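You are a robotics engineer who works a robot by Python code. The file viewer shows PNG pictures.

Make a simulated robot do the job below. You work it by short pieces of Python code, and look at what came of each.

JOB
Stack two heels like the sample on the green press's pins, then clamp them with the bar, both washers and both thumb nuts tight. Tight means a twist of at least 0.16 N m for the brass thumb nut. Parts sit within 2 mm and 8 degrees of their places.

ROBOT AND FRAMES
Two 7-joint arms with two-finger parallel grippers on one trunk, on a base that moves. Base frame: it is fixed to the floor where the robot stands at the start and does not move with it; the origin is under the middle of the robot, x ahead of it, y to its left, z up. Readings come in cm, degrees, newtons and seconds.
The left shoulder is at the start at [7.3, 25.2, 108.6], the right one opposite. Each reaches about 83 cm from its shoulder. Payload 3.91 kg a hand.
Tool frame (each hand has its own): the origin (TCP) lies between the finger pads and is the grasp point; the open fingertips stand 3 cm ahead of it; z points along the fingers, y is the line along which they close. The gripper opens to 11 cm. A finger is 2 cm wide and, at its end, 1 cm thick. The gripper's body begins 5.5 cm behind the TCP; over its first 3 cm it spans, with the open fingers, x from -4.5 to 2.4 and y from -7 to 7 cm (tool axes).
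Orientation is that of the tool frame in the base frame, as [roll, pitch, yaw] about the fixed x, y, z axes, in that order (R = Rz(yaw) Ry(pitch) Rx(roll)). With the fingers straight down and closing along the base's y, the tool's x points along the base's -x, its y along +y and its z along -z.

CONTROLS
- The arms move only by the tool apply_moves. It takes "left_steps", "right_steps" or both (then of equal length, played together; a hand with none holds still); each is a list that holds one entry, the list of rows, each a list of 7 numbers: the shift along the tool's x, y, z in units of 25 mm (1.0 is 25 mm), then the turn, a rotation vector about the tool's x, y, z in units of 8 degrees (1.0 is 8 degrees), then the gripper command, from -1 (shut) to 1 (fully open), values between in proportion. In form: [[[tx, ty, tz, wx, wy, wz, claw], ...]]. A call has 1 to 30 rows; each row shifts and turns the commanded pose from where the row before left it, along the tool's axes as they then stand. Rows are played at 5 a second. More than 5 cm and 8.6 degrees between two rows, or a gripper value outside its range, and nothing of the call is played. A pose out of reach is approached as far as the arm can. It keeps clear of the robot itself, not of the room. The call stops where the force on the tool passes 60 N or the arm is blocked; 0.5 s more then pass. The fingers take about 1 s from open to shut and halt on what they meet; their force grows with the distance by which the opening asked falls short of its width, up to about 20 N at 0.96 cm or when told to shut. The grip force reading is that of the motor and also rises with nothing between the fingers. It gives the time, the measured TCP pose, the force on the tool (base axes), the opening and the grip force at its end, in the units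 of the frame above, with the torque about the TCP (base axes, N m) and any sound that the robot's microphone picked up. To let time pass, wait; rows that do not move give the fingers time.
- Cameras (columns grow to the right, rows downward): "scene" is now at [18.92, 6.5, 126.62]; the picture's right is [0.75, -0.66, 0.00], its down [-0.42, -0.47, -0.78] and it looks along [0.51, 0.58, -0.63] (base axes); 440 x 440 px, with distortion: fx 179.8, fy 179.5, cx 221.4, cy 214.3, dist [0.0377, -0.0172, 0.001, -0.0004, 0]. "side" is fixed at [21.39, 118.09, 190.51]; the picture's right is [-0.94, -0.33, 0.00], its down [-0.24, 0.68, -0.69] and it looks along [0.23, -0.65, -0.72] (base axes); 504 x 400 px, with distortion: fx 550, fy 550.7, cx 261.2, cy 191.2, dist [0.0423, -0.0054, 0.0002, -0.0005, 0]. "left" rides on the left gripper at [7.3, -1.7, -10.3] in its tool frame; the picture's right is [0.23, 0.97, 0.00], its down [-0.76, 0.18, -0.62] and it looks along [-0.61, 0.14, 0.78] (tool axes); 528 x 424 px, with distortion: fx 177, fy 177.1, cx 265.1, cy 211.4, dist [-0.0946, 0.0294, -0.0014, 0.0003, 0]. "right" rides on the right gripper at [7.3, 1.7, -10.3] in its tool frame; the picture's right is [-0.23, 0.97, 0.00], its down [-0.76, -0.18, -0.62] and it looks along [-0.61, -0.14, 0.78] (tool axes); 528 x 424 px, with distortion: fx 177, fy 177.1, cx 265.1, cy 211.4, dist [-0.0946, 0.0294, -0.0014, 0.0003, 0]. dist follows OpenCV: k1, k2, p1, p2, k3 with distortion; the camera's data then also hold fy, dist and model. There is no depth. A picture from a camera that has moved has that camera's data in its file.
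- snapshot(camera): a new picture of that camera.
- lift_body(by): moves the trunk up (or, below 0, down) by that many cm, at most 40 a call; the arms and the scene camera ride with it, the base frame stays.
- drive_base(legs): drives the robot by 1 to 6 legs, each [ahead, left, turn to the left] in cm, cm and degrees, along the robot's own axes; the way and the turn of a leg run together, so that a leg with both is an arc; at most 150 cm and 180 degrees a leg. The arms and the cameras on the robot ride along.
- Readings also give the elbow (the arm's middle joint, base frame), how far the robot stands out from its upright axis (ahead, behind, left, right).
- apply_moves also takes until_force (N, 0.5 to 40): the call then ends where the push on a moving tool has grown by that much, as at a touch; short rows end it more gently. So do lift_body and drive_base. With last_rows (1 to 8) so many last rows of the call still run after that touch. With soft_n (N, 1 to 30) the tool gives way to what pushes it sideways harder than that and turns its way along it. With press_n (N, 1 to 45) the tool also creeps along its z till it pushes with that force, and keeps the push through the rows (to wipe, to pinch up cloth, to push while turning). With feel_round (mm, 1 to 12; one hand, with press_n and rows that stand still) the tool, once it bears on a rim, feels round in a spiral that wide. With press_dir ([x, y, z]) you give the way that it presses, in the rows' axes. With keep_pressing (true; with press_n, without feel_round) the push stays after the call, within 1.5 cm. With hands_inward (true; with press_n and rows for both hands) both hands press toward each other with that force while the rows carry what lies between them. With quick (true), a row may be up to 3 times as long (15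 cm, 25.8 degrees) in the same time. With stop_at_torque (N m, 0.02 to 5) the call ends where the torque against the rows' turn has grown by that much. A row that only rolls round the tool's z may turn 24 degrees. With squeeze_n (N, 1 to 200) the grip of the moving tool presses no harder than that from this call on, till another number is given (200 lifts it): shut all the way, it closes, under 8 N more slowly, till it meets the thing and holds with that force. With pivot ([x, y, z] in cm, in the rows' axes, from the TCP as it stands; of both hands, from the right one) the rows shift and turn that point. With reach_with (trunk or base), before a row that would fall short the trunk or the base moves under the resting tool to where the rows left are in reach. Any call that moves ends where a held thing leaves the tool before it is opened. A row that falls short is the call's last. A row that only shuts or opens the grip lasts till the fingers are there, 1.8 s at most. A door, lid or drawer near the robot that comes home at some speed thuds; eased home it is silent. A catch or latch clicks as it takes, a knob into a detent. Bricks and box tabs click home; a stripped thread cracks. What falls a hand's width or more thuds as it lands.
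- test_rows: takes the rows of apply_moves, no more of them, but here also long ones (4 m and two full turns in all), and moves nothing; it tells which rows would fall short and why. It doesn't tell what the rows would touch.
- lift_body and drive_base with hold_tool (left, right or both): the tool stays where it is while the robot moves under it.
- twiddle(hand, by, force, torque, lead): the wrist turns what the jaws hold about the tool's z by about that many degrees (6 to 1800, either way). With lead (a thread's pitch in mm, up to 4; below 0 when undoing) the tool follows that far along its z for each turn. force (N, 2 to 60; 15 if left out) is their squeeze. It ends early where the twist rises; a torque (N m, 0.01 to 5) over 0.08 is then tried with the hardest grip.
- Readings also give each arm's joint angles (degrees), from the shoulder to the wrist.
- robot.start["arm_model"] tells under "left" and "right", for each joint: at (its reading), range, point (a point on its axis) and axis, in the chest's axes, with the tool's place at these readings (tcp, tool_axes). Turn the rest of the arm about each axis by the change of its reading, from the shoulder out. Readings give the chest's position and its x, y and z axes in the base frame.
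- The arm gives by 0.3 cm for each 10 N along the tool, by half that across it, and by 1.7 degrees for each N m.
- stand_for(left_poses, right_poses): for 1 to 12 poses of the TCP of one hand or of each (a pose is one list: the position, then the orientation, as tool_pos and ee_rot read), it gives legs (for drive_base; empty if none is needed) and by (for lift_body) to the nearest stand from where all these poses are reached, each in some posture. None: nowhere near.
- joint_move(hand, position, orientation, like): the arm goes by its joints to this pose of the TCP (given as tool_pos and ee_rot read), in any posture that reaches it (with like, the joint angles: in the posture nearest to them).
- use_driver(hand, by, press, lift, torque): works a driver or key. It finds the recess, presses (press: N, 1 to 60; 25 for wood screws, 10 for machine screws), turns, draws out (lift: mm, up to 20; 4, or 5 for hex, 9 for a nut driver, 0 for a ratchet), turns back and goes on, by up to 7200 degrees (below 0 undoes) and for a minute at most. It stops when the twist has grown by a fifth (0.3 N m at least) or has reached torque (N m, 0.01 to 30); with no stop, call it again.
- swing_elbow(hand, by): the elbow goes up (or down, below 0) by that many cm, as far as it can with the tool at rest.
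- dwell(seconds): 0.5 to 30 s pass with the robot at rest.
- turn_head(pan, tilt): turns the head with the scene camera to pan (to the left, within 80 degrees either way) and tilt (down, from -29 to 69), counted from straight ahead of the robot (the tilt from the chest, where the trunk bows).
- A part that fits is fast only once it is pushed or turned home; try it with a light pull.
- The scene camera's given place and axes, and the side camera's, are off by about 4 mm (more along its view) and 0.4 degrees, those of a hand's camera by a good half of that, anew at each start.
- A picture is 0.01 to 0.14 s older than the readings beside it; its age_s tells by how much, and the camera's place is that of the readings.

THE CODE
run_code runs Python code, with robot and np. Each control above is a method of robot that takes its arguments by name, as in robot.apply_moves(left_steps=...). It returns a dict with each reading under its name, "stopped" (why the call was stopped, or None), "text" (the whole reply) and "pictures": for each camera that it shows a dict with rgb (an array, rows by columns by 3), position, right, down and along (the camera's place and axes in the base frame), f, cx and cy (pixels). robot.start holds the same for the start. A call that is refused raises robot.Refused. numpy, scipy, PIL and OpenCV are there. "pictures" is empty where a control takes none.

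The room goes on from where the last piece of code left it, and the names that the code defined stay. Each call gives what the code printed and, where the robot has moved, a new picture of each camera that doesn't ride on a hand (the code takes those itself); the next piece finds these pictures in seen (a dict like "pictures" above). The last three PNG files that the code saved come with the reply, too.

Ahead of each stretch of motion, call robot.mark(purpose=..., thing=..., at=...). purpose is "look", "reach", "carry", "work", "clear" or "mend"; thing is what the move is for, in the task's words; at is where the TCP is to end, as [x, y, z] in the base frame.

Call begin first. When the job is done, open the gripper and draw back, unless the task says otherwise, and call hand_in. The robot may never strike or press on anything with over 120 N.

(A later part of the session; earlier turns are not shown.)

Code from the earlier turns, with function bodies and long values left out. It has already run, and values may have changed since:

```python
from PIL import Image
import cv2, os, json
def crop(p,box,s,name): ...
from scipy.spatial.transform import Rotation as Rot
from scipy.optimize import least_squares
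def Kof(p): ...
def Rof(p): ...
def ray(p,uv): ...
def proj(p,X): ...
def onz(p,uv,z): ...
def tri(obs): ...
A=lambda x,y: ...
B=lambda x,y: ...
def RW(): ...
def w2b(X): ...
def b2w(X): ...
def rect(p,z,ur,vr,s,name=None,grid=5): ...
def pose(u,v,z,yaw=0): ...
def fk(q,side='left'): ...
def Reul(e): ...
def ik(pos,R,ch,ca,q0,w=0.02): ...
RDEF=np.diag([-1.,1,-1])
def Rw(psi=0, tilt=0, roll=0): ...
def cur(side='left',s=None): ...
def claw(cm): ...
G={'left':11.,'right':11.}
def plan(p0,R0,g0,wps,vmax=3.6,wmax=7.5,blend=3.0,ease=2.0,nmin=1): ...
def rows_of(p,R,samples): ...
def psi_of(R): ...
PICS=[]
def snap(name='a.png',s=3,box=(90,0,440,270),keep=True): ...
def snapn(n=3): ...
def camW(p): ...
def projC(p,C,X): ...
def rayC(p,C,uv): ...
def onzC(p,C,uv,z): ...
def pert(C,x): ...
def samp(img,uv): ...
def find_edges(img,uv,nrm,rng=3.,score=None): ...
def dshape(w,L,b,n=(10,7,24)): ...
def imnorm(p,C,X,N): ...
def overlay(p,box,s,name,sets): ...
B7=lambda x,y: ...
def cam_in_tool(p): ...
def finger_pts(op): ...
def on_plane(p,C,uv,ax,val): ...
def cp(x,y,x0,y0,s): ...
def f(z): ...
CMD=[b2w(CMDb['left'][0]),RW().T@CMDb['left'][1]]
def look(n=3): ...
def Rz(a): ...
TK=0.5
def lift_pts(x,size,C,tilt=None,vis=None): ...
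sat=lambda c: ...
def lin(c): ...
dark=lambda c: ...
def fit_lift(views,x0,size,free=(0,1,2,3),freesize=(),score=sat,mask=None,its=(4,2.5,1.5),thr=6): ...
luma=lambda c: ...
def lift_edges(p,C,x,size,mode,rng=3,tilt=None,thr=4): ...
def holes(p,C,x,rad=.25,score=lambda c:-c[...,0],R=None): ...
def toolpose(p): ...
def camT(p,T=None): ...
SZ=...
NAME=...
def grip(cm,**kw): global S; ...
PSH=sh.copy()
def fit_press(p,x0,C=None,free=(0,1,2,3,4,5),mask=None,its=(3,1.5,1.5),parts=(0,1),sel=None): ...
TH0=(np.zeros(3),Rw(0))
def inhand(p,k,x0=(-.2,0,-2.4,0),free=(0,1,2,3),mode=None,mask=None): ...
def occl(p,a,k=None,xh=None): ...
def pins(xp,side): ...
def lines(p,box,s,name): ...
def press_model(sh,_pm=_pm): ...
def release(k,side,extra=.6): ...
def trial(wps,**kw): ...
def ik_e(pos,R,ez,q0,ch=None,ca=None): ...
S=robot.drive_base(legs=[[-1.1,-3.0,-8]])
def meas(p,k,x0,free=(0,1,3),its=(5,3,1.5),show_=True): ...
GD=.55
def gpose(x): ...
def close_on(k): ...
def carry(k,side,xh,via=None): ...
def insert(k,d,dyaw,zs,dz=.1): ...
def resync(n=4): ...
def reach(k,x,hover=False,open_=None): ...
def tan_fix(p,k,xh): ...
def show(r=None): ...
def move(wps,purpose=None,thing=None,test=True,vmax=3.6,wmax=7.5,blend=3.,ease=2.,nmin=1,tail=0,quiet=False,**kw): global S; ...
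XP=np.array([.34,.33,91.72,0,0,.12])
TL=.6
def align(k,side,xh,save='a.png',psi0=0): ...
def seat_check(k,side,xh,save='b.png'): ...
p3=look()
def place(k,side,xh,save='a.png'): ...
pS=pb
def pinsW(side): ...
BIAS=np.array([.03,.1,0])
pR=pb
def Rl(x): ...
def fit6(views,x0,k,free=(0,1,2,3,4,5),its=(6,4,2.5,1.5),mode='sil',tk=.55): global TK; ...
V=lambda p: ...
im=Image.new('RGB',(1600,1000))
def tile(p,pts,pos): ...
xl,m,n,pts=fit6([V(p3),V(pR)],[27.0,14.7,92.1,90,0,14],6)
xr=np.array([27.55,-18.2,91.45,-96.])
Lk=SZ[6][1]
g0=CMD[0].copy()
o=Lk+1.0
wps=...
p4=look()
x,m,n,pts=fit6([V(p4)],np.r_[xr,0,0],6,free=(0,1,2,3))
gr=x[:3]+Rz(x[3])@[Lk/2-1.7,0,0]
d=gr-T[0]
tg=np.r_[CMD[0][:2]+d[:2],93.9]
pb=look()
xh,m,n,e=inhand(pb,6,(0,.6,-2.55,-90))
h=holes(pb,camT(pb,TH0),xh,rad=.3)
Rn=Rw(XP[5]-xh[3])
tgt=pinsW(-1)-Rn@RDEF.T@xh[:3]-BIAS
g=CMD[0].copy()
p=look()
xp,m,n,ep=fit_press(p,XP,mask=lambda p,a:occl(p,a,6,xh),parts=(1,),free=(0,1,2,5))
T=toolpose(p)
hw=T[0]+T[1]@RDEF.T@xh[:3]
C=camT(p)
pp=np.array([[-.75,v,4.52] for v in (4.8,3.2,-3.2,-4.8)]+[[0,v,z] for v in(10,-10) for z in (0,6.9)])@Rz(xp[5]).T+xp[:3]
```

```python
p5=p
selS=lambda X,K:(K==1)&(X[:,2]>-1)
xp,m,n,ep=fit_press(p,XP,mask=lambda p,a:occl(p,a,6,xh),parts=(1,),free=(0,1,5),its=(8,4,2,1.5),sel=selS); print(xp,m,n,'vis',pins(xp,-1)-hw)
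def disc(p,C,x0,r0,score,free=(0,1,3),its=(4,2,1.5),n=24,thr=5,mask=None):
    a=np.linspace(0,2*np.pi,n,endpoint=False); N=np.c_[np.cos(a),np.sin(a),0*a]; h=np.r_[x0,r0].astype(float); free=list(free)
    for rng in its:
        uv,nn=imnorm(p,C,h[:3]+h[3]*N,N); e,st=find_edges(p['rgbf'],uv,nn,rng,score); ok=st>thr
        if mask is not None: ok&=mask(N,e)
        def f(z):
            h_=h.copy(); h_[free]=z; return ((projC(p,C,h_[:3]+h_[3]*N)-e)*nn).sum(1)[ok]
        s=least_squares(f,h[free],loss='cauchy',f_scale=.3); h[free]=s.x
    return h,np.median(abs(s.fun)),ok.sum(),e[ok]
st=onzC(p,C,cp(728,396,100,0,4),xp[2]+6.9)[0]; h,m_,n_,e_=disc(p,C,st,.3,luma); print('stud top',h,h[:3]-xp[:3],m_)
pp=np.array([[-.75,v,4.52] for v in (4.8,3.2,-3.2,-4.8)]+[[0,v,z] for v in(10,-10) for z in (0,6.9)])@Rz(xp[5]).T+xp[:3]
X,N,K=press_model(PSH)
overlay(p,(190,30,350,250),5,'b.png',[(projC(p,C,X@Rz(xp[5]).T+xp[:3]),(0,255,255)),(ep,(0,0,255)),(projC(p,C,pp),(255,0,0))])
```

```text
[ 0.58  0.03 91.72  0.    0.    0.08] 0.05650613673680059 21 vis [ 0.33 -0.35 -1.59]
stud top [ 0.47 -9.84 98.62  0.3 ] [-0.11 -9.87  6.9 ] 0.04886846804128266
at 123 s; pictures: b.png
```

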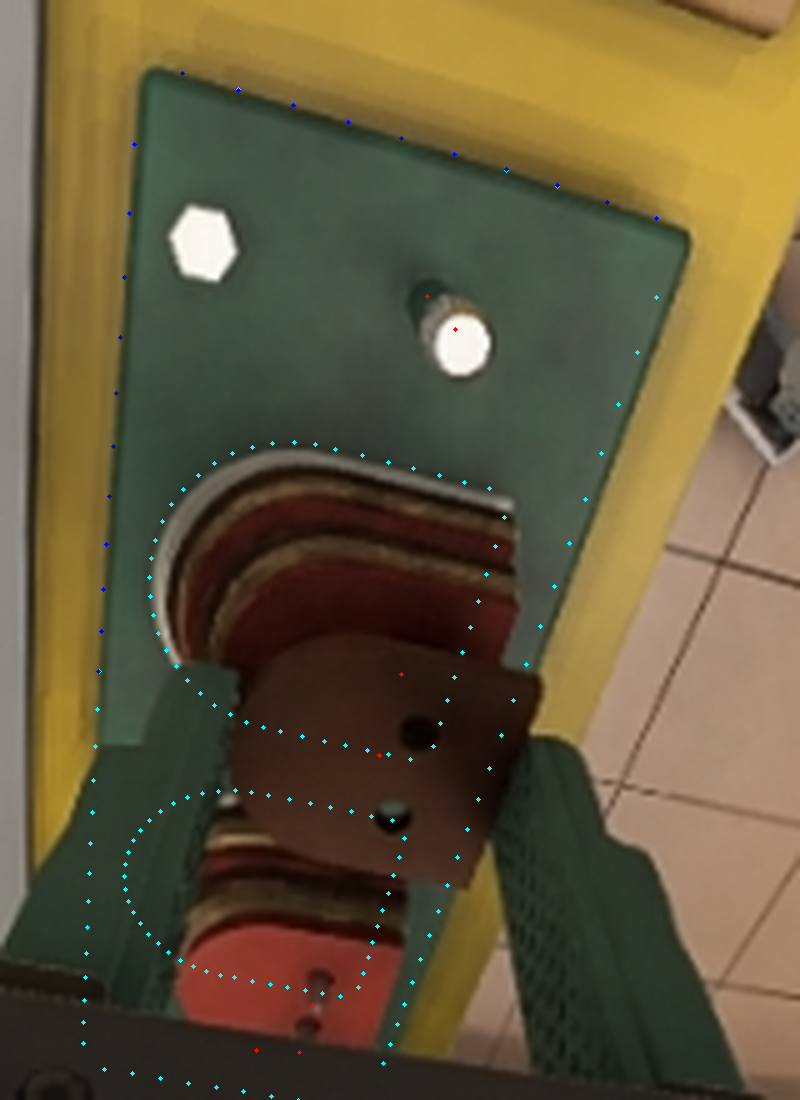

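```python
print(CMD[0],T[0])
d=np.array([.36,-3.93,0])-CMD[0]; zs=XP[2]+TL*7-xh[2]; a=CMD[0]+[d[0],d[1],-.3]
move([(a,CMD[1],Lk-1.4),([a[0],a[1],zs+.03],CMD[1],Lk-1.4)],'carry',NAME[6],vmax=.35,blend=0,ease=1,until_force=6)
p=look(); C=camT(p); T=toolpose(p); hw=T[0]+T[1]@RDEF.T@xh[:3]
h,m_,n_,e_=disc(p,C,[.47,-9.84,98.62],.3,luma,its=(6,3,1.5)); print('stud',h,'holes rel pins',hw-(h[:3]+[-.75,6,-6.9]))
crop(p,(170,30,370,250),5,'b.png')
```

```text
[  0.19  -3.73 100.04] [  0.12  -3.61 100.18]
t 124.5 W [ 0.42 -3.65 98.63] [90.2 -0.   0.1] F [-0.1  2.9  1.4] open 4.44 gf 20.2 q [-29  94  79 134 -75 102  -8] elb [ -7.  26. 110.] stop None
    meas-cmd [0.06 0.28 0.11] [ 0.1   0.   -0.08] 6 rows
stud [ 0.51 -9.76 98.62  0.3 ] holes rel pins [-0.01  0.01  4.28]
at 125 s; pictures: scene, side, b.png
```

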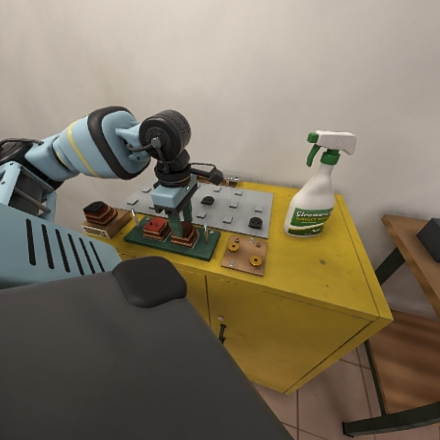

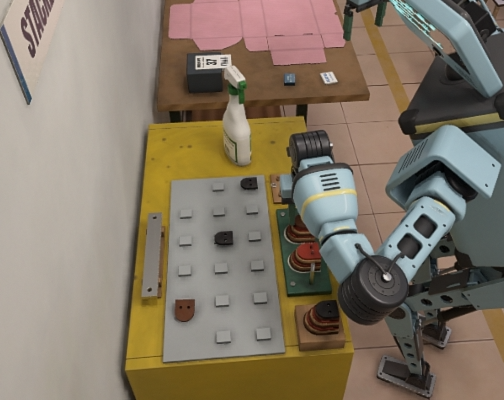

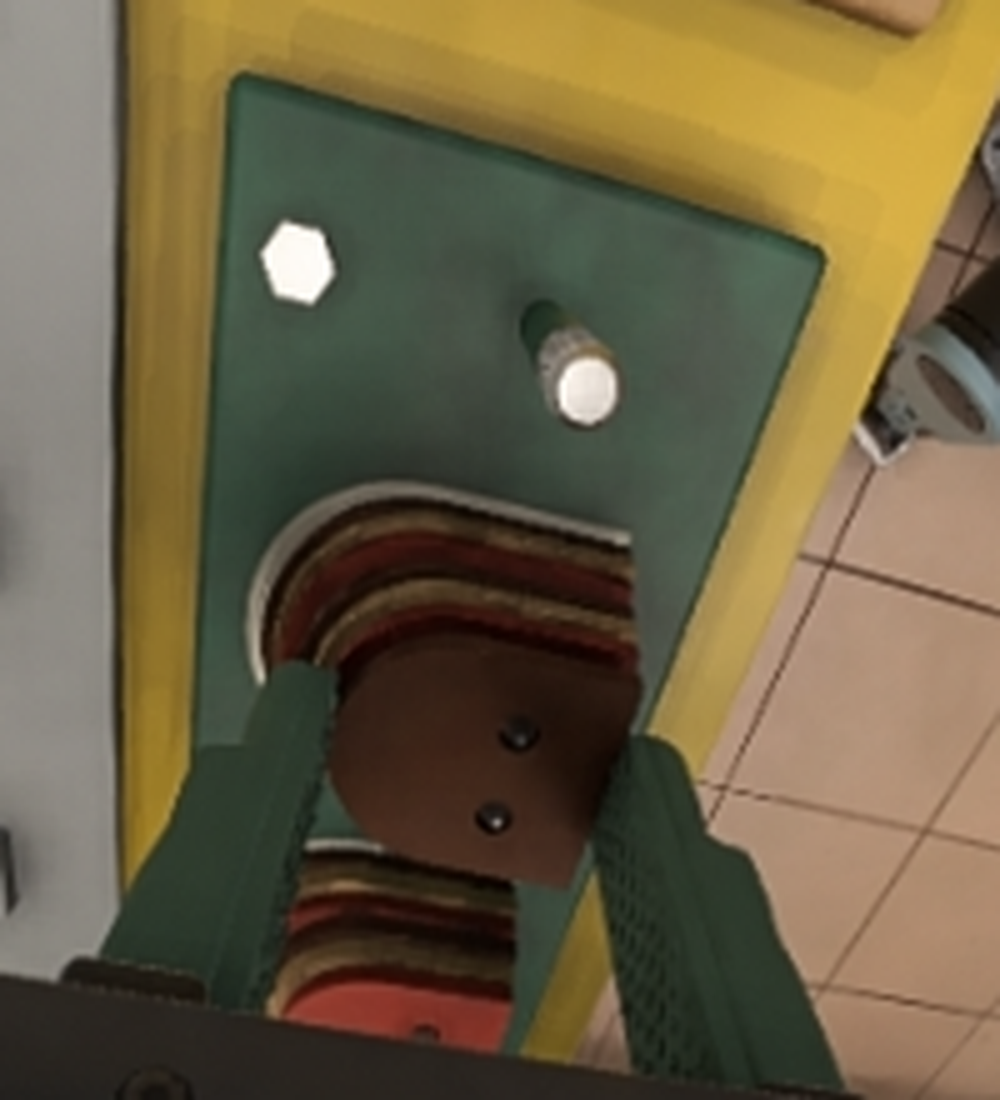

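```python
PCT=np.array([6.92,-1.48,-10.1]); XP=np.array([.47,.32,91.72,0,0,.12])
robot.mark(purpose='clear',thing=NAME[6],at=[float(v) for v in np.round(w2b(CMD[0]),1)]); grip(Lk+.5)
xl=np.array([27.45,14.5,92.1,89.5,0,14]); R6=Rl(xl)@RDEF; nl=Rl(xl)[:,2]; g0=CMD[0].copy(); o=SZ[6][0]+1.3
gl=xl[:3]+nl*2.45
wps=[([g0[0],g0[1],101.3],CMD[1],G['left']),([7,0,102],CMD[1],o),(gl+nl*5,R6,o),(gl+nl*2.5,R6,o)]
print(trial(wps+[(gl,R6,o)],blend=2.2,vmax=3.2))
move(wps,'reach',NAME[6],blend=2.2,vmax=3.2,ease=2.5)
p6=look(); x,m,n,pts=fit6([V(p6)],xl,6,its=(6,4,2,1.5)); print(x,m,n)
overlay(p6,(130,60,400,260),5,'a.png',[(pts[0],(0,255,0))])
```

```text
t 125.1 W [ 0.41 -3.82 98.67] [90.6 -0.   0.2] F [ 0.3 -0.   0.5] open 5.09 gf 0.1 q [-29  94  79 134 -75 102  -7] elb [ -7.  25. 110.] stop None
(15, 'every row is in reach')
t 128.5 W [27.36 16.02 97.05] [ 89.9   0.1 -14. ] F [ 0.6  0.7 -0.5] open 5.28 gf 0.0 q [-38 103  77  54 -77  96 -80] elb [ -3.  21. 111.] stop None
    meas-cmd [-0.1   0.32  0.15] [-0.   -0.1   0.45] 15 rows
[27.56 14.41 92.03 86.21 -1.1  15.17] 0.09390968294441623 48
at 128 s; pictures: scene, side, a.png
```

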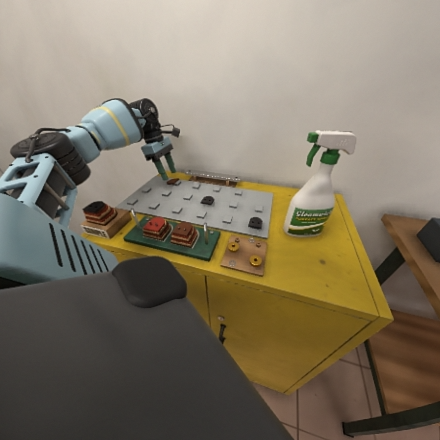

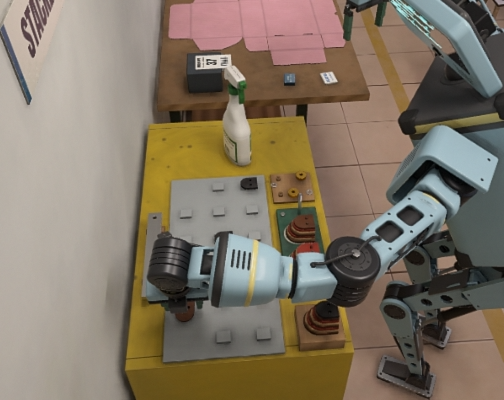

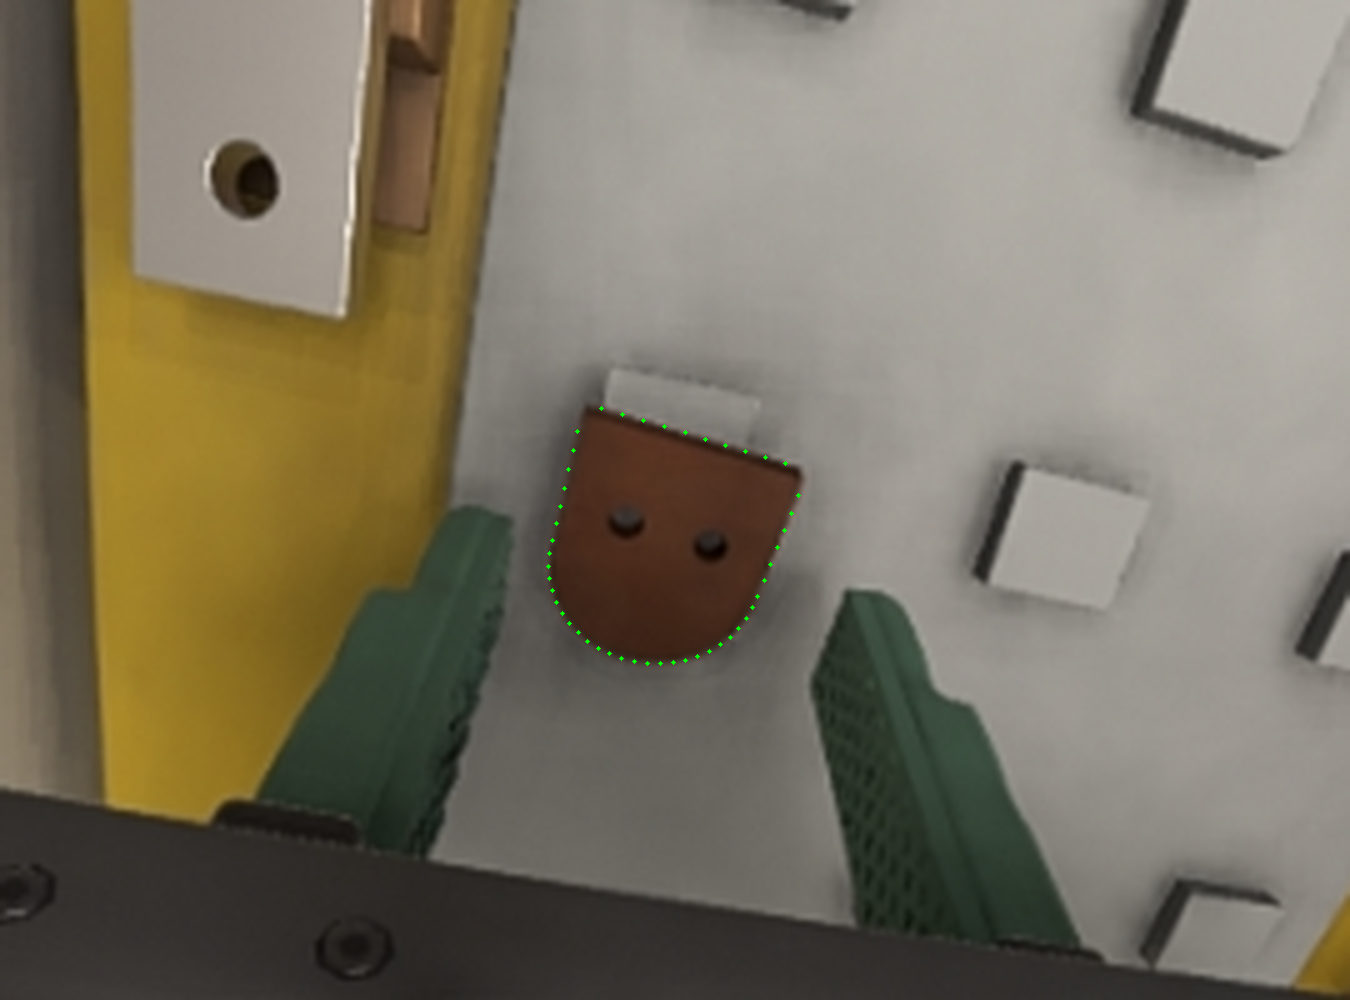

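```python
x[4]=0; T=toolpose(p6); R6=Rl(x)@RDEF; nl=Rl(x)[:,2]; gl=x[:3]+nl*2.42+Rl(x)@[0,0,0]; gl=gl-(T[0]-CMD[0])*.7; w=SZ[6][0]
move([(gl+nl*1.5,R6,o),(gl,R6,o)],'reach',NAME[6],vmax=.9,ease=1.5,blend=.5)
robot.mark(purpose='reach',thing=NAME[6],at=[float(v) for v in np.round(w2b(CMD[0]),1)]); grip(w-1.4)
assert abs(S['left_opening']-w)<.4
pb=look(); xh,m,n,e=inhand(pb,6,(0,0,-2.45,0)); print(xh,m,n); print(holes(pb,camT(pb,TH0),xh,rad=.3))
x6,m,n,pts=fit6([(pb,camT(pb,TH0))],np.r_[xh,0,0],6,its=(2,1.5),tk=.5); print('6dof',x6,m,n)
overlay(pb,(130,60,400,260),4,'a.png',[(pts[0],(0,255,0))])
Rn=Rw(XP[5]-xh[3]); tgt=pinsW(1)-Rn@RDEF.T@xh[:3]-BIAS; tgt[2]=XP[2]+4.55+.6+.6-xh[2]; g=CMD[0].copy()
move([(g+nl*3.5,CMD[1],w-1.4),([5.5,4.8,101.3],Rw(8),w-1.4),(tgt,Rn,w-1.4)],'carry',NAME[6],blend=2.5,wmax=8)
al=align(6,1,xh,save='b.png')
```

```text
t 129.7 W [27.57 15.25 94.39] [ 86.3  -1.1 -15.1] F [-0.2  0.1 -0.6] open 5.28 gf 0.0 q [-42 103  75  53 -73  93 -84] elb [ -3.  21. 111.] stop None
    meas-cmd [-0.02  0.31  0.1 ] [0.08 0.19 0.27] 5 rows
t 130.3 W [27.57 15.25 94.39] [ 86.3  -1.1 -15.1] F [0.1 0.6 0.2] open 3.95 gf 20.8 q [-42 103  75  53 -73  93 -84] elb [ -3.  21. 111.] stop None
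[-0.05  0.02 -2.38 -0.26] 0.16602559876547365 47
[[-0.03  0.85 -2.38  0.31]
 [-0.03 -0.76 -2.38  0.31]]
6dof [ 0.01  0.03 -2.55 -0.47 -1.4  -2.16] 0.06597411523087673 25
t 133.9 W [ -0.31   4.23 100.  ] [ 0.7 -0.1 -0. ] F [-0.2 -0.  -0.2] open 3.96 gf 20.2 q [ -31   80   88  134  -74  112 -110] elb [-13.  29. 107.] stop None
    meas-cmd [-0.05  0.02  0.15] [-0.    0.1   0.35] 15 rows
  press [ 0.47  0.32 91.7  -0.07] 0.07 47 vis [ 0.03  0.17 -1.57] cmd [ 0.    0.   -1.45] -0.39
at 134 s; pictures: scene, side, a.png, b.png
```

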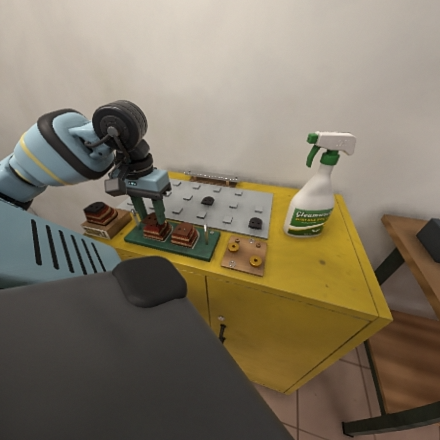

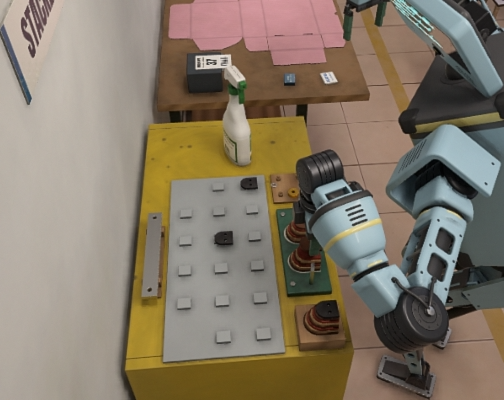

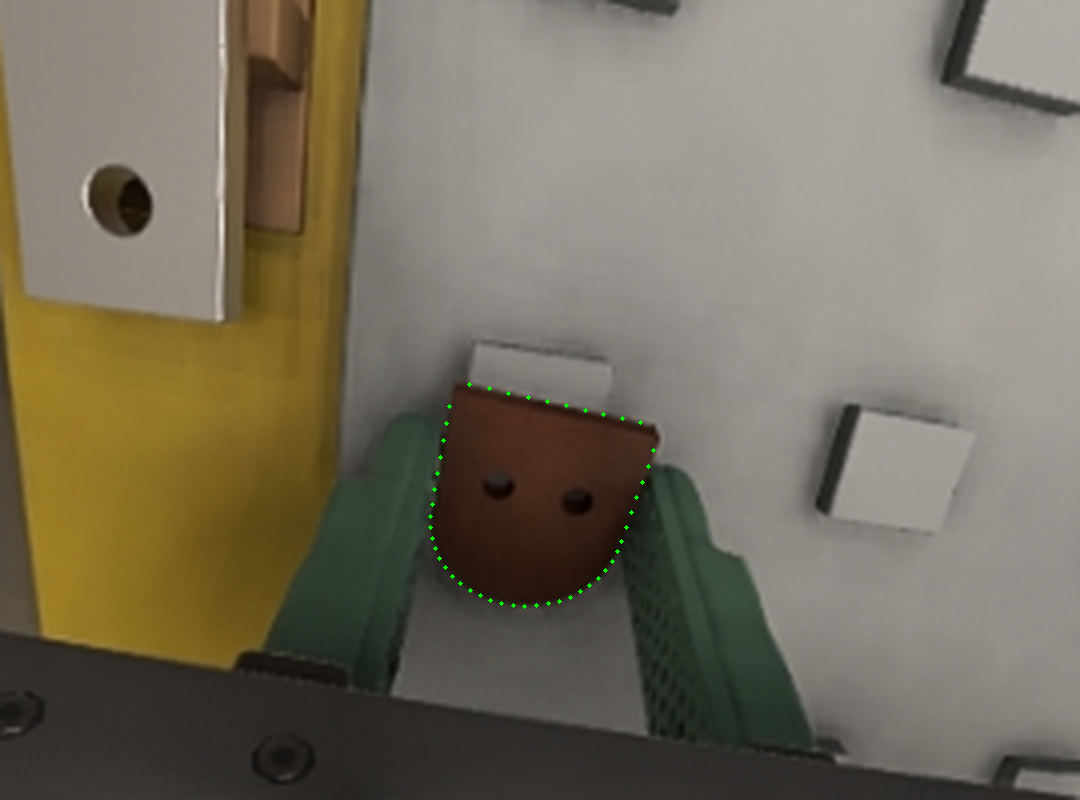

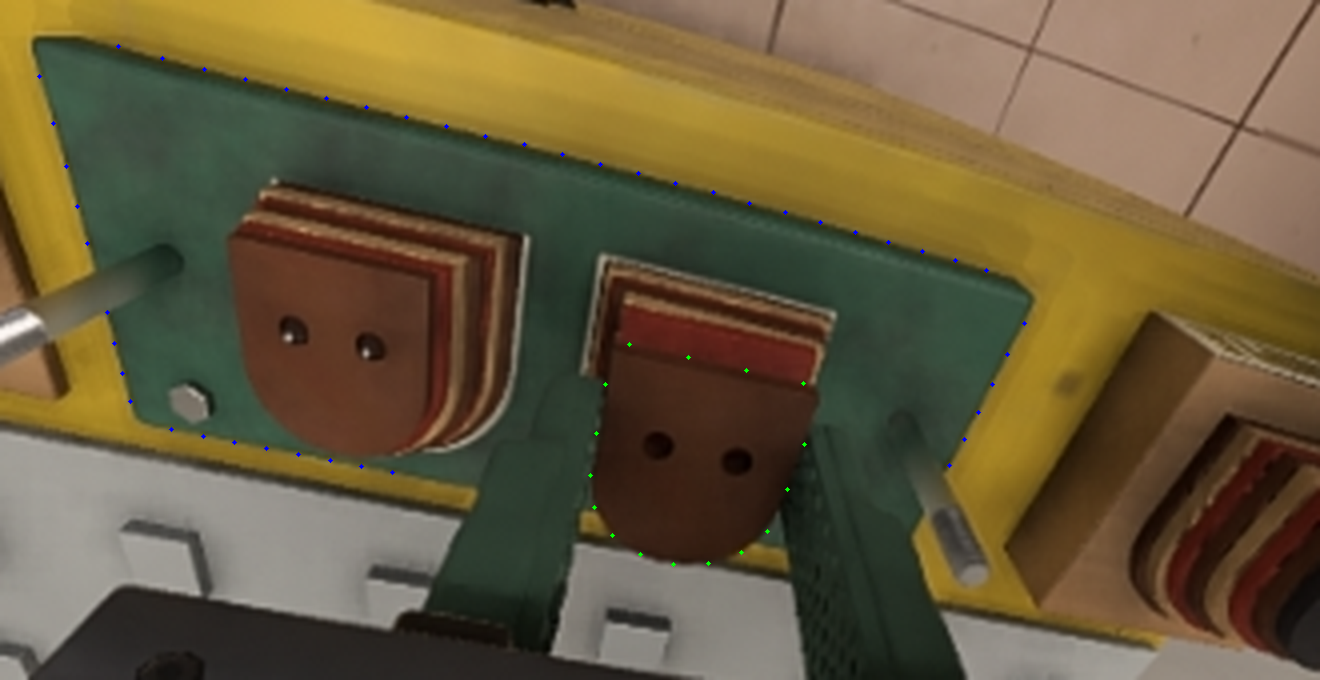

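```python
insert(6,*al,dz=.05); assert seat_check(6,1,xh,'a.png')
release(6,1)
for nm,x0 in (('7a',[18.35,-3.25,92.25,0]),('7b',[11.4,-20.55,92.25,0])):
    res=[]
    for i,q in enumerate(PICS):
        C=camT(q); a=projC(q,C,lift_pts(np.array(x0),SZ[7],C)[0]); dist=np.linalg.norm(C[0]-x0[:3])
        if ((C[1][2]@(np.array(x0[:3])-C[0]))>3) and dist<22 and (a.min(0)>3).all() and a[:,0].max()<524 and occl(q,a).mean()>.8:
            x,_,m,n,E=fit_lift([(q,C)],x0,SZ[7],score='sil',thr=4,mask=occl,its=(4,2,1.5)); print(nm,i,x,round(m,2),n,round(dist))
```

```text
t 135.2 W [-0.13  4.49 98.47] [ 0.4 -0.1 -0. ] F [0.2 0.9 1.4] open 3.96 gf 20.2 q [ -32   78   86  136  -77  110 -111] elb [-14.  30. 106.] stop None
    meas-cmd [0.12 0.22 0.12] [-0.    0.1   0.24] 5 rows
  seated: off 0.01 0.00, top over plate 4.36 (due 4.20)
t 135.8 W [-0.3   4.33 98.47] [ 0.4 -0.1 -0. ] F [0.  0.1 0. ] open 4.64 gf 0.0 q [ -32   78   86  136  -77  110 -111] elb [-14.  30. 106.] stop None
7a 30 [18.41 -3.27 92.24 -0.07] 0.09 48 17
7b 6 [ 11.4  -20.51  92.15   0.16] 0.14 48 16
7b 7 [ 11.47 -20.61  92.16   0.07] 0.13 48 13
at 136 s; pictures: scene, side, a.png
```

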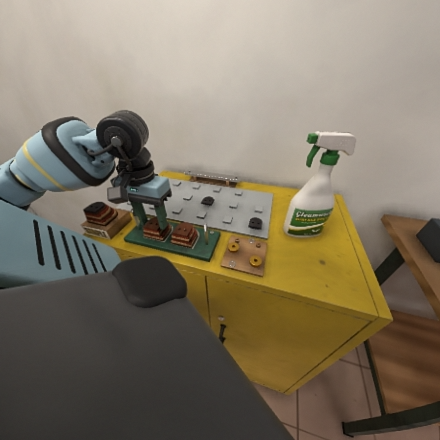

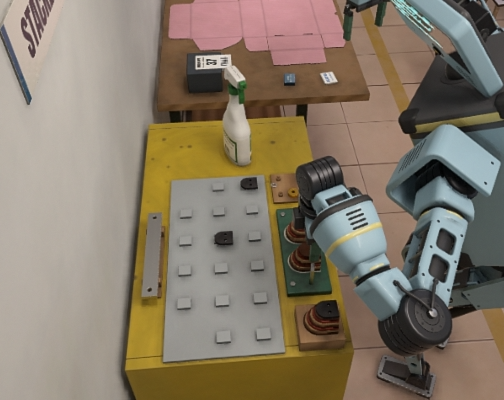

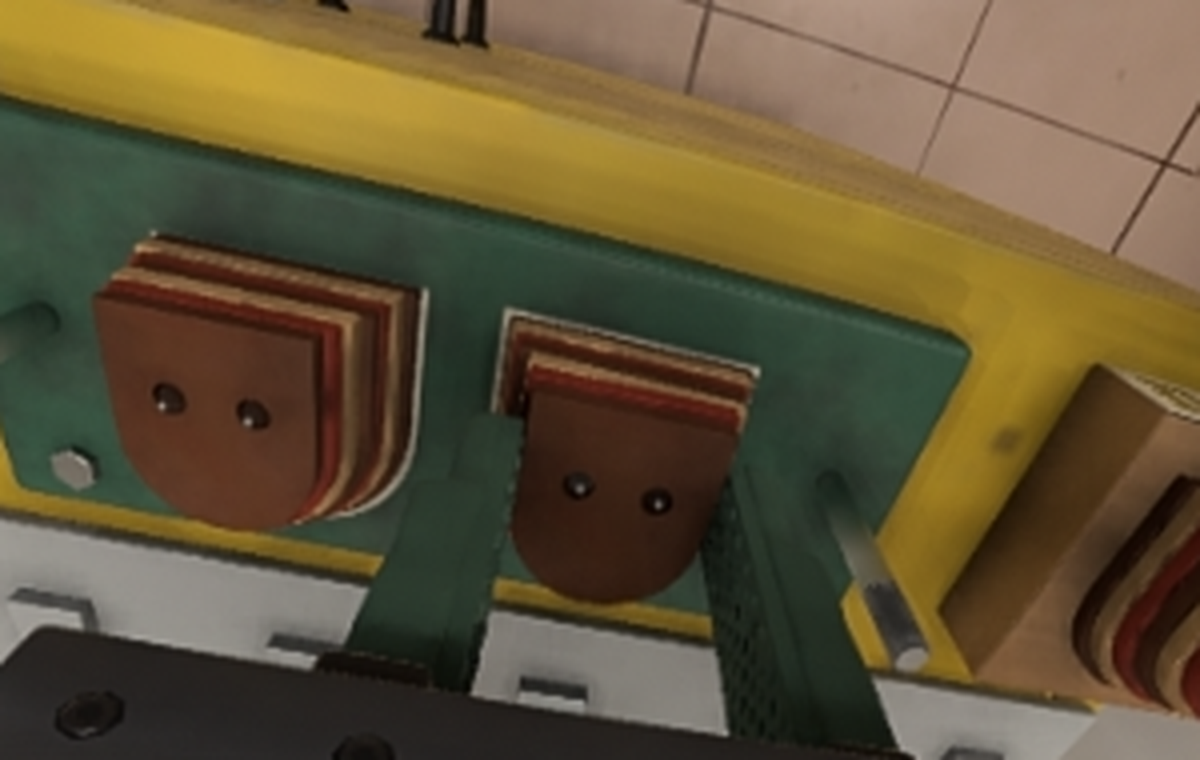

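```python
def gpose(x):
    g=x[:3]+Rz(x[3])@[-.1,0,0]; g[2]=x[2]+3-GD; return g-BIAS*[1,1.5,0]
def carry(k,side,xh,via=None):
    w=SZ[k][0]; g=CMD[0].copy(); Rn=Rw(XP[5]-xh[3]-.25); tgt=pinsW(side)-Rn@RDEF.T@xh[:3]-BIAS; tgt[2]=XP[2]+4.55+.6+.6-xh[2]
    via=via or [([4.8,tgt[1]+np.clip((g[1]-tgt[1])*.04,-.6,.6),101.3],Rn,w-1.4)]
    move([([g[0],g[1],99.5],CMD[1],w-1.4)]+via+[(tgt,Rn,w-1.4)],'carry',NAME[k],blend=2.5)
reach(7,np.array([18.41,-3.27,92.25,0])); pb,xh=close_on(7)
h=holes(pb,camT(pb,TH0),xh,rad=.3); print(h)
overlay(pb,(180,110,360,230),6,'c.png',[(projC(pb,camT(pb,TH0),lift_pts(xh,SZ[7],camT(pb,TH0))[0]),(0,255,0)),(projC(pb,camT(pb,TH0),np.array([[0,.8,0],[0,-.8,0]])@Rz(xh[3]).T+xh[:3]),(0,255,255))])
carry(7,1,xh); al=align(7,1,xh,save=None)
insert(7,*al,dz=.03); print(seat_check(7,1,xh,None)); crop(PICS[-1],(180,110,360,230),6,'a.png')
```

```text
t 138.5 W [18.23 -3.36 94.69] [ 0.4 -0.1  0.1] F [-1.1  0.9 -0.3] open 4.64 gf 0.0 q [ -42  106   78   97  -85   94 -125] elb [ -2.  20. 111.] stop None
    meas-cmd [-0.05  0.06 -0.01] [0.1  0.1  0.43] 11 rows
t 139.0 W [18.22 -3.36 94.68] [ 0.4 -0.1  0.1] F [-0.   0.4  0.2] open 3.61 gf 20.1 q [ -42  106   78   97  -85   94 -125] elb [ -2.  20. 111.] stop None
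in hand [ 0.21  0.02 -2.5  -0.08] 0.16 48
[[ 0.25  0.87 -2.5   0.29]
 [ 0.37 -0.72 -2.5   0.2 ]]
t 141.2 W [ -0.38   4.36 100.11] [ 0.4 -0.1  0.1] F [-0.1  0.2 -0.6] open 3.61 gf 19.7 q [ -28   79   86  135  -75  112 -110] elb [-13.  30. 107.] stop None
    meas-cmd [0.15 0.14 0.14] [0.1  0.1  0.48] 9 rows
  press [ 0.39  0.31 91.75  0.03] 0.06 48 vis [-0.15  0.01 -1.5 ] cmd [ 0.    0.   -1.45] -0.07
t 142.1 W [-0.59  4.27 99.18] [ 0.4 -0.1  0.1] F [0.  0.1 0.8] open 3.61 gf 19.8 q [ -29   78   84  136  -76  111 -111] elb [-14.  30. 107.] stop None
    meas-cmd [-0.01  0.05  0.13] [0.1  0.1  0.51] 3 rows
  seated: off -0.08 -0.05, top over plate 4.94 (due 4.80)
True
at 142 s; pictures: scene, side, c.png, a.png
```

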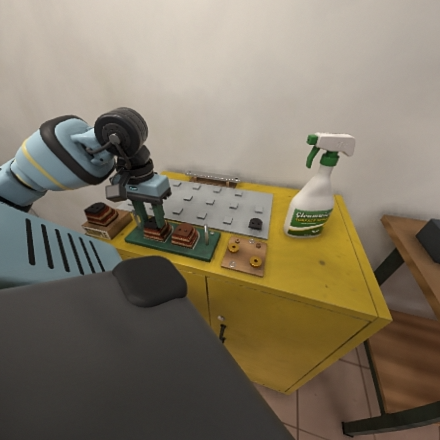

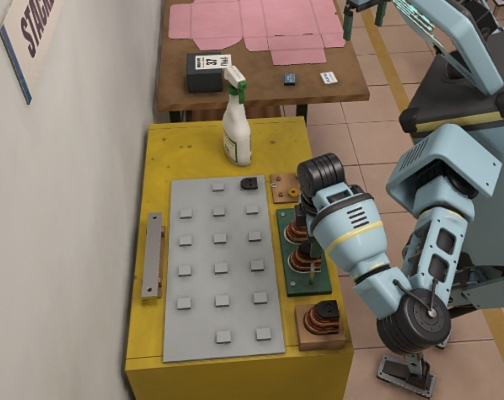

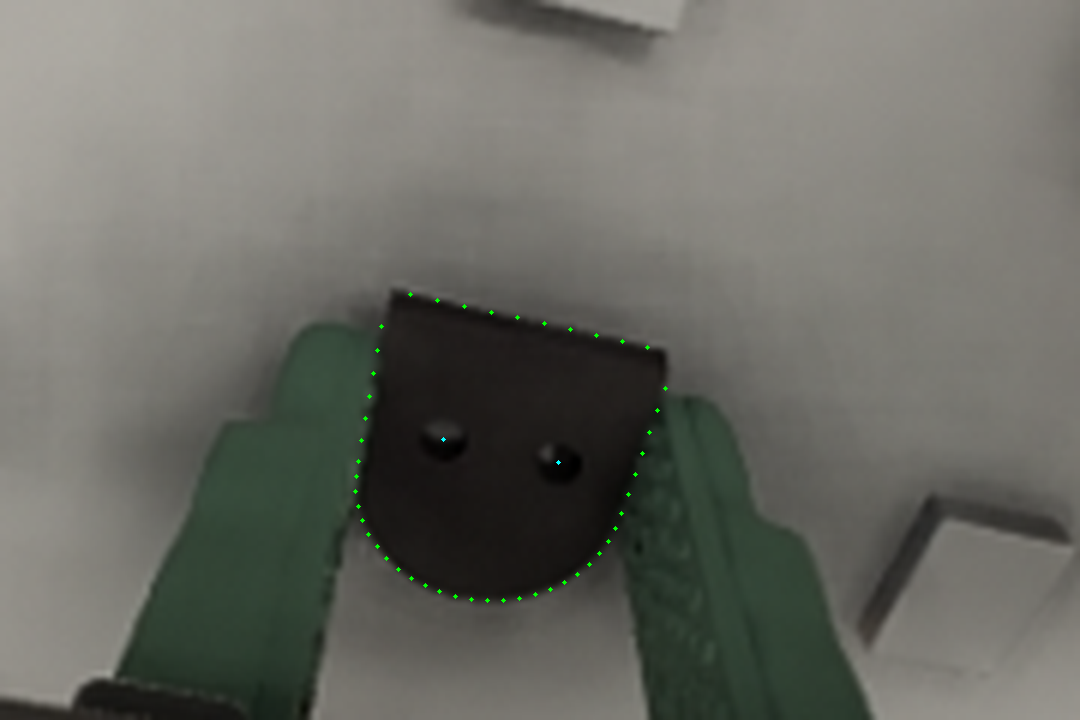

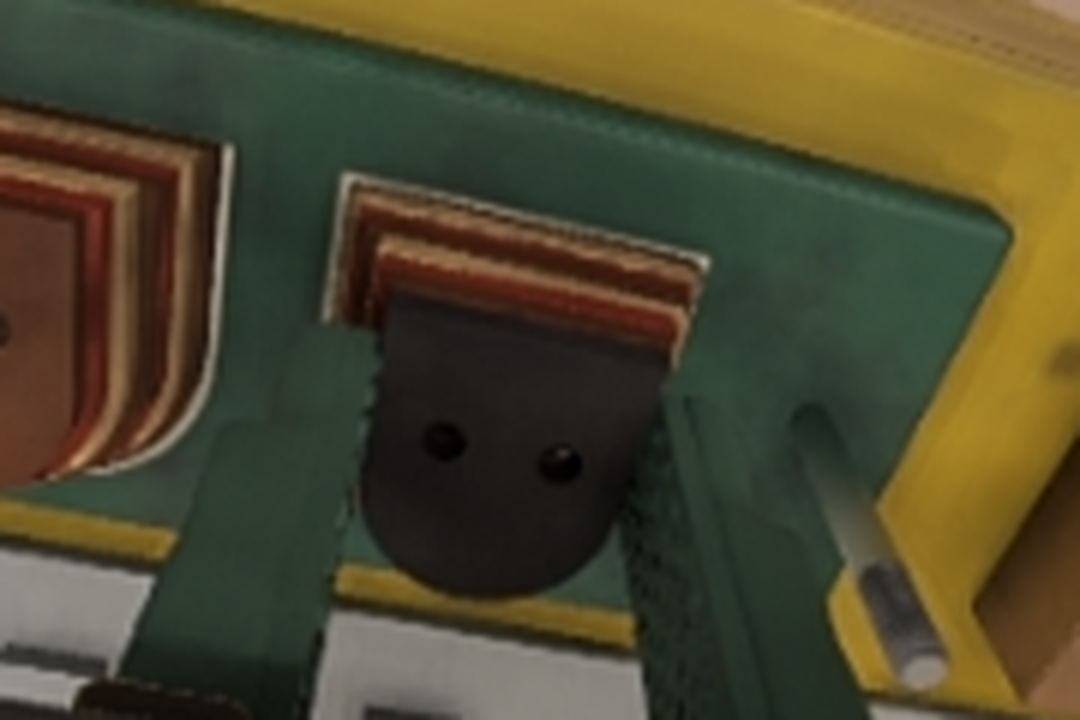

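```python
release(7,1)
x=np.array([11.44,-20.56,92.2,0.]); g=gpose(x); g0=CMD[0].copy(); o=SZ[7][0]+.9
move([([g0[0],g0[1],101.5],CMD[1],G['left']),([6,2,102],Rw(0),o),([g[0],g[1]+1.5,99.5],Rw(0),o),([g[0],g[1],97.3],Rw(0),o)],'reach',NAME[7],blend=2.2,vmax=3,ease=2.5)
p7=look(); x=meas(p7,7,x,free=(0,1,2,3)); crop(p7,(0,0,528,300),3,'a.png')
sc=robot.snapshot(camera='scene')['pictures']['scene']; crop(sc,(210,90,370,270),6,'b.png')
```

```text
t 142.7 W [-0.59  4.27 99.18] [ 0.4 -0.2 -0. ] F [0.1 0.9 0. ] open 4.31 gf 0.2 q [ -29   78   84  136  -76  111 -111] elb [-14.  30. 107.] stop None
t 145.9 W [ 11.66 -20.63  97.51] [ 0.2  0.1 -0.2] F [-0.8  0.   0.1] open 4.66 gf 0.0 q [ -43  128   81  100  -79   92 -100] elb [  3.   9. 114.] stop None
    meas-cmd [0.35 0.08 0.21] [-0.2  -0.1   0.23] 14 rows
black top lift [ 11.47 -20.61  92.11  -0.02] 0.13 47
at 146 s; pictures: scene, side, a.png, b.png
```

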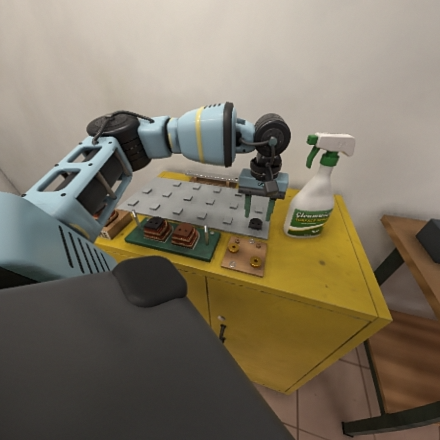

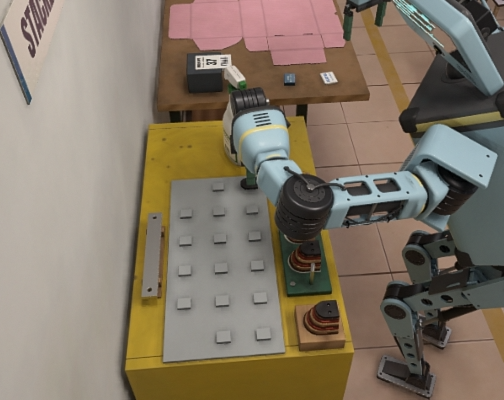

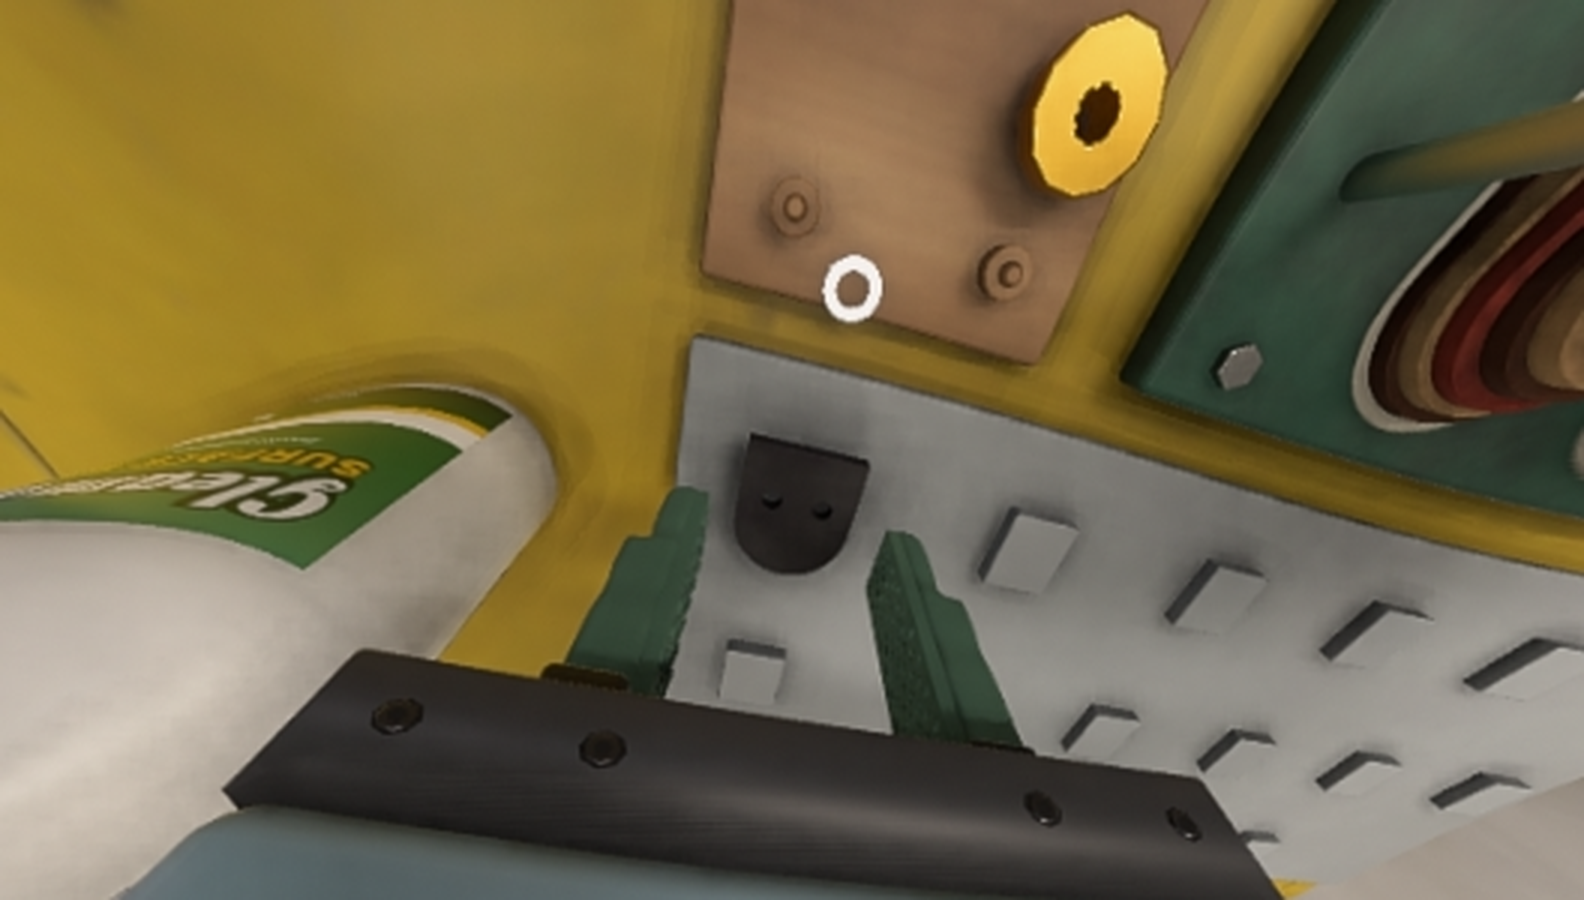

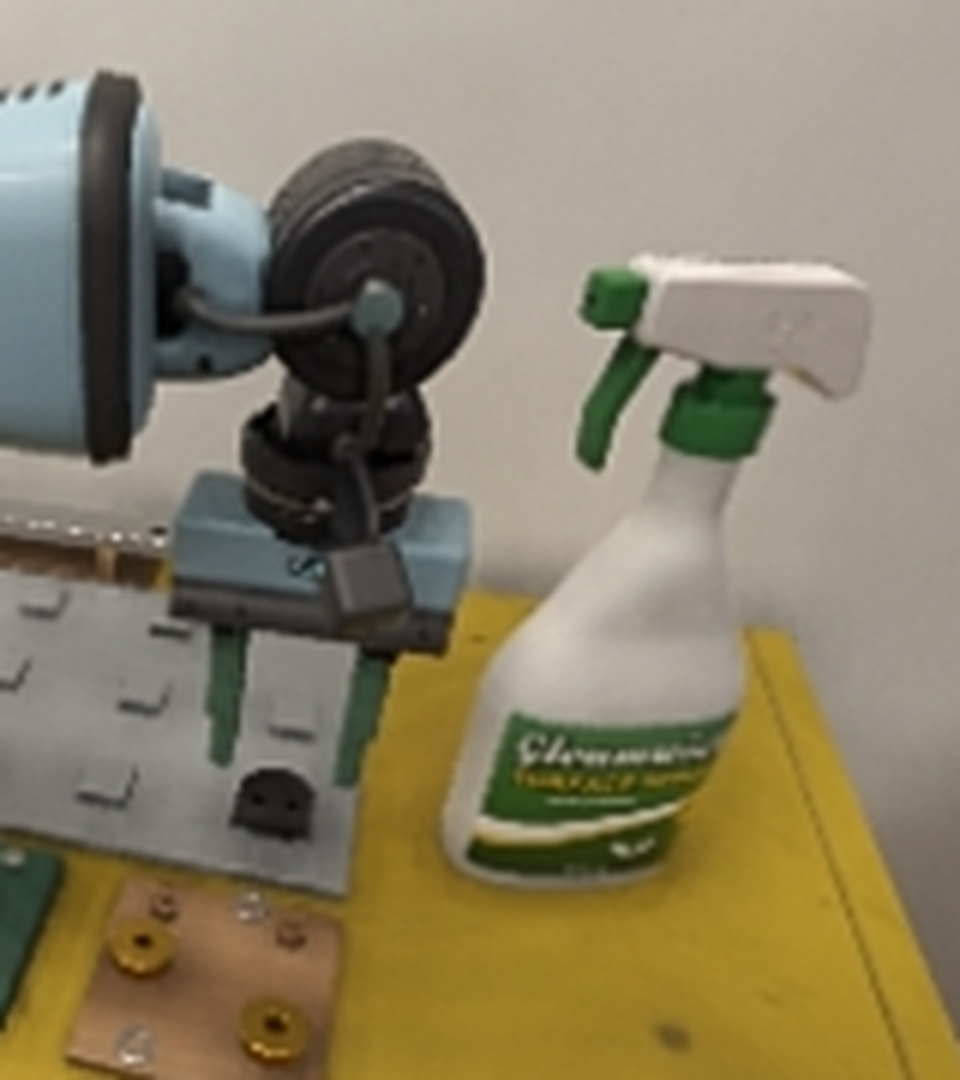

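```python
x[2]=92.2; g=gpose(x)
move([(g,Rw(0),o)],'reach',NAME[7],vmax=1.,ease=1.5)
pb,xh=close_on(7); p8=pb
carry(7,-1,xh,via=[([9,-14,101],Rw(0),SZ[7][0]-1.4),([5,-4.4,101.3],Rw(0),SZ[7][0]-1.4)]); al=align(7,-1,xh,save=None)
insert(7,*al,dz=.0); print(seat_check(7,-1,xh,None)); crop(PICS[-1],(150,90,400,230),6,'a.png')
```

```text
t 147.2 W [ 11.47 -20.54  94.84] [ 0.2  0.1 -0.2] F [-0.6  0.5  0.4] open 4.66 gf 0.1 q [-45 127  80 101 -81  90 -99] elb [  4.   9. 113.] stop None
    meas-cmd [0.14 0.22 0.19] [-0.2  -0.1   0.23] 4 rows
t 147.7 W [ 11.46 -20.54  94.79] [ 0.2  0.  -0.2] F [-1.1 -0.2 -0.6] open 3.64 gf 19.9 q [-45 127  80 102 -81  90 -99] elb [  4.   9. 113.] stop None
in hand [-0.01 -0.02 -2.53  0.82] 0.14 48
t 150.2 W [ -0.21  -3.61 100.13] [-0.6  0.   0.1] F [ 0.3 -0.1  0.6] open 3.64 gf 19.9 q [-30  94  82 135 -73 104 -98] elb [ -7.  25. 111.] stop None
    meas-cmd [0.08 0.12 0.13] [ 0.1  -0.    0.38] 10 rows
  press [ 0.51  0.37 91.67  0.06] 0.08 46 vis [ 0.04  0.13 -1.57] cmd [ 0.    0.   -1.45] -0.02
t 151.1 W [-0.2  -3.56 99.23] [-0.6 -0.   0. ] F [ 1.  -0.4 -0.4] open 3.64 gf 20.0 q [-30  94  81 135 -74 103 -98] elb [ -7.  25. 111.] stop None
    meas-cmd [0.08 0.12 0.18] [-0.    0.    0.39] 3 rows
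  seated: off 0.09 -0.02, top over plate 5.03 (due 4.80)
True
at 151 s; pictures: scene, side, a.png
```

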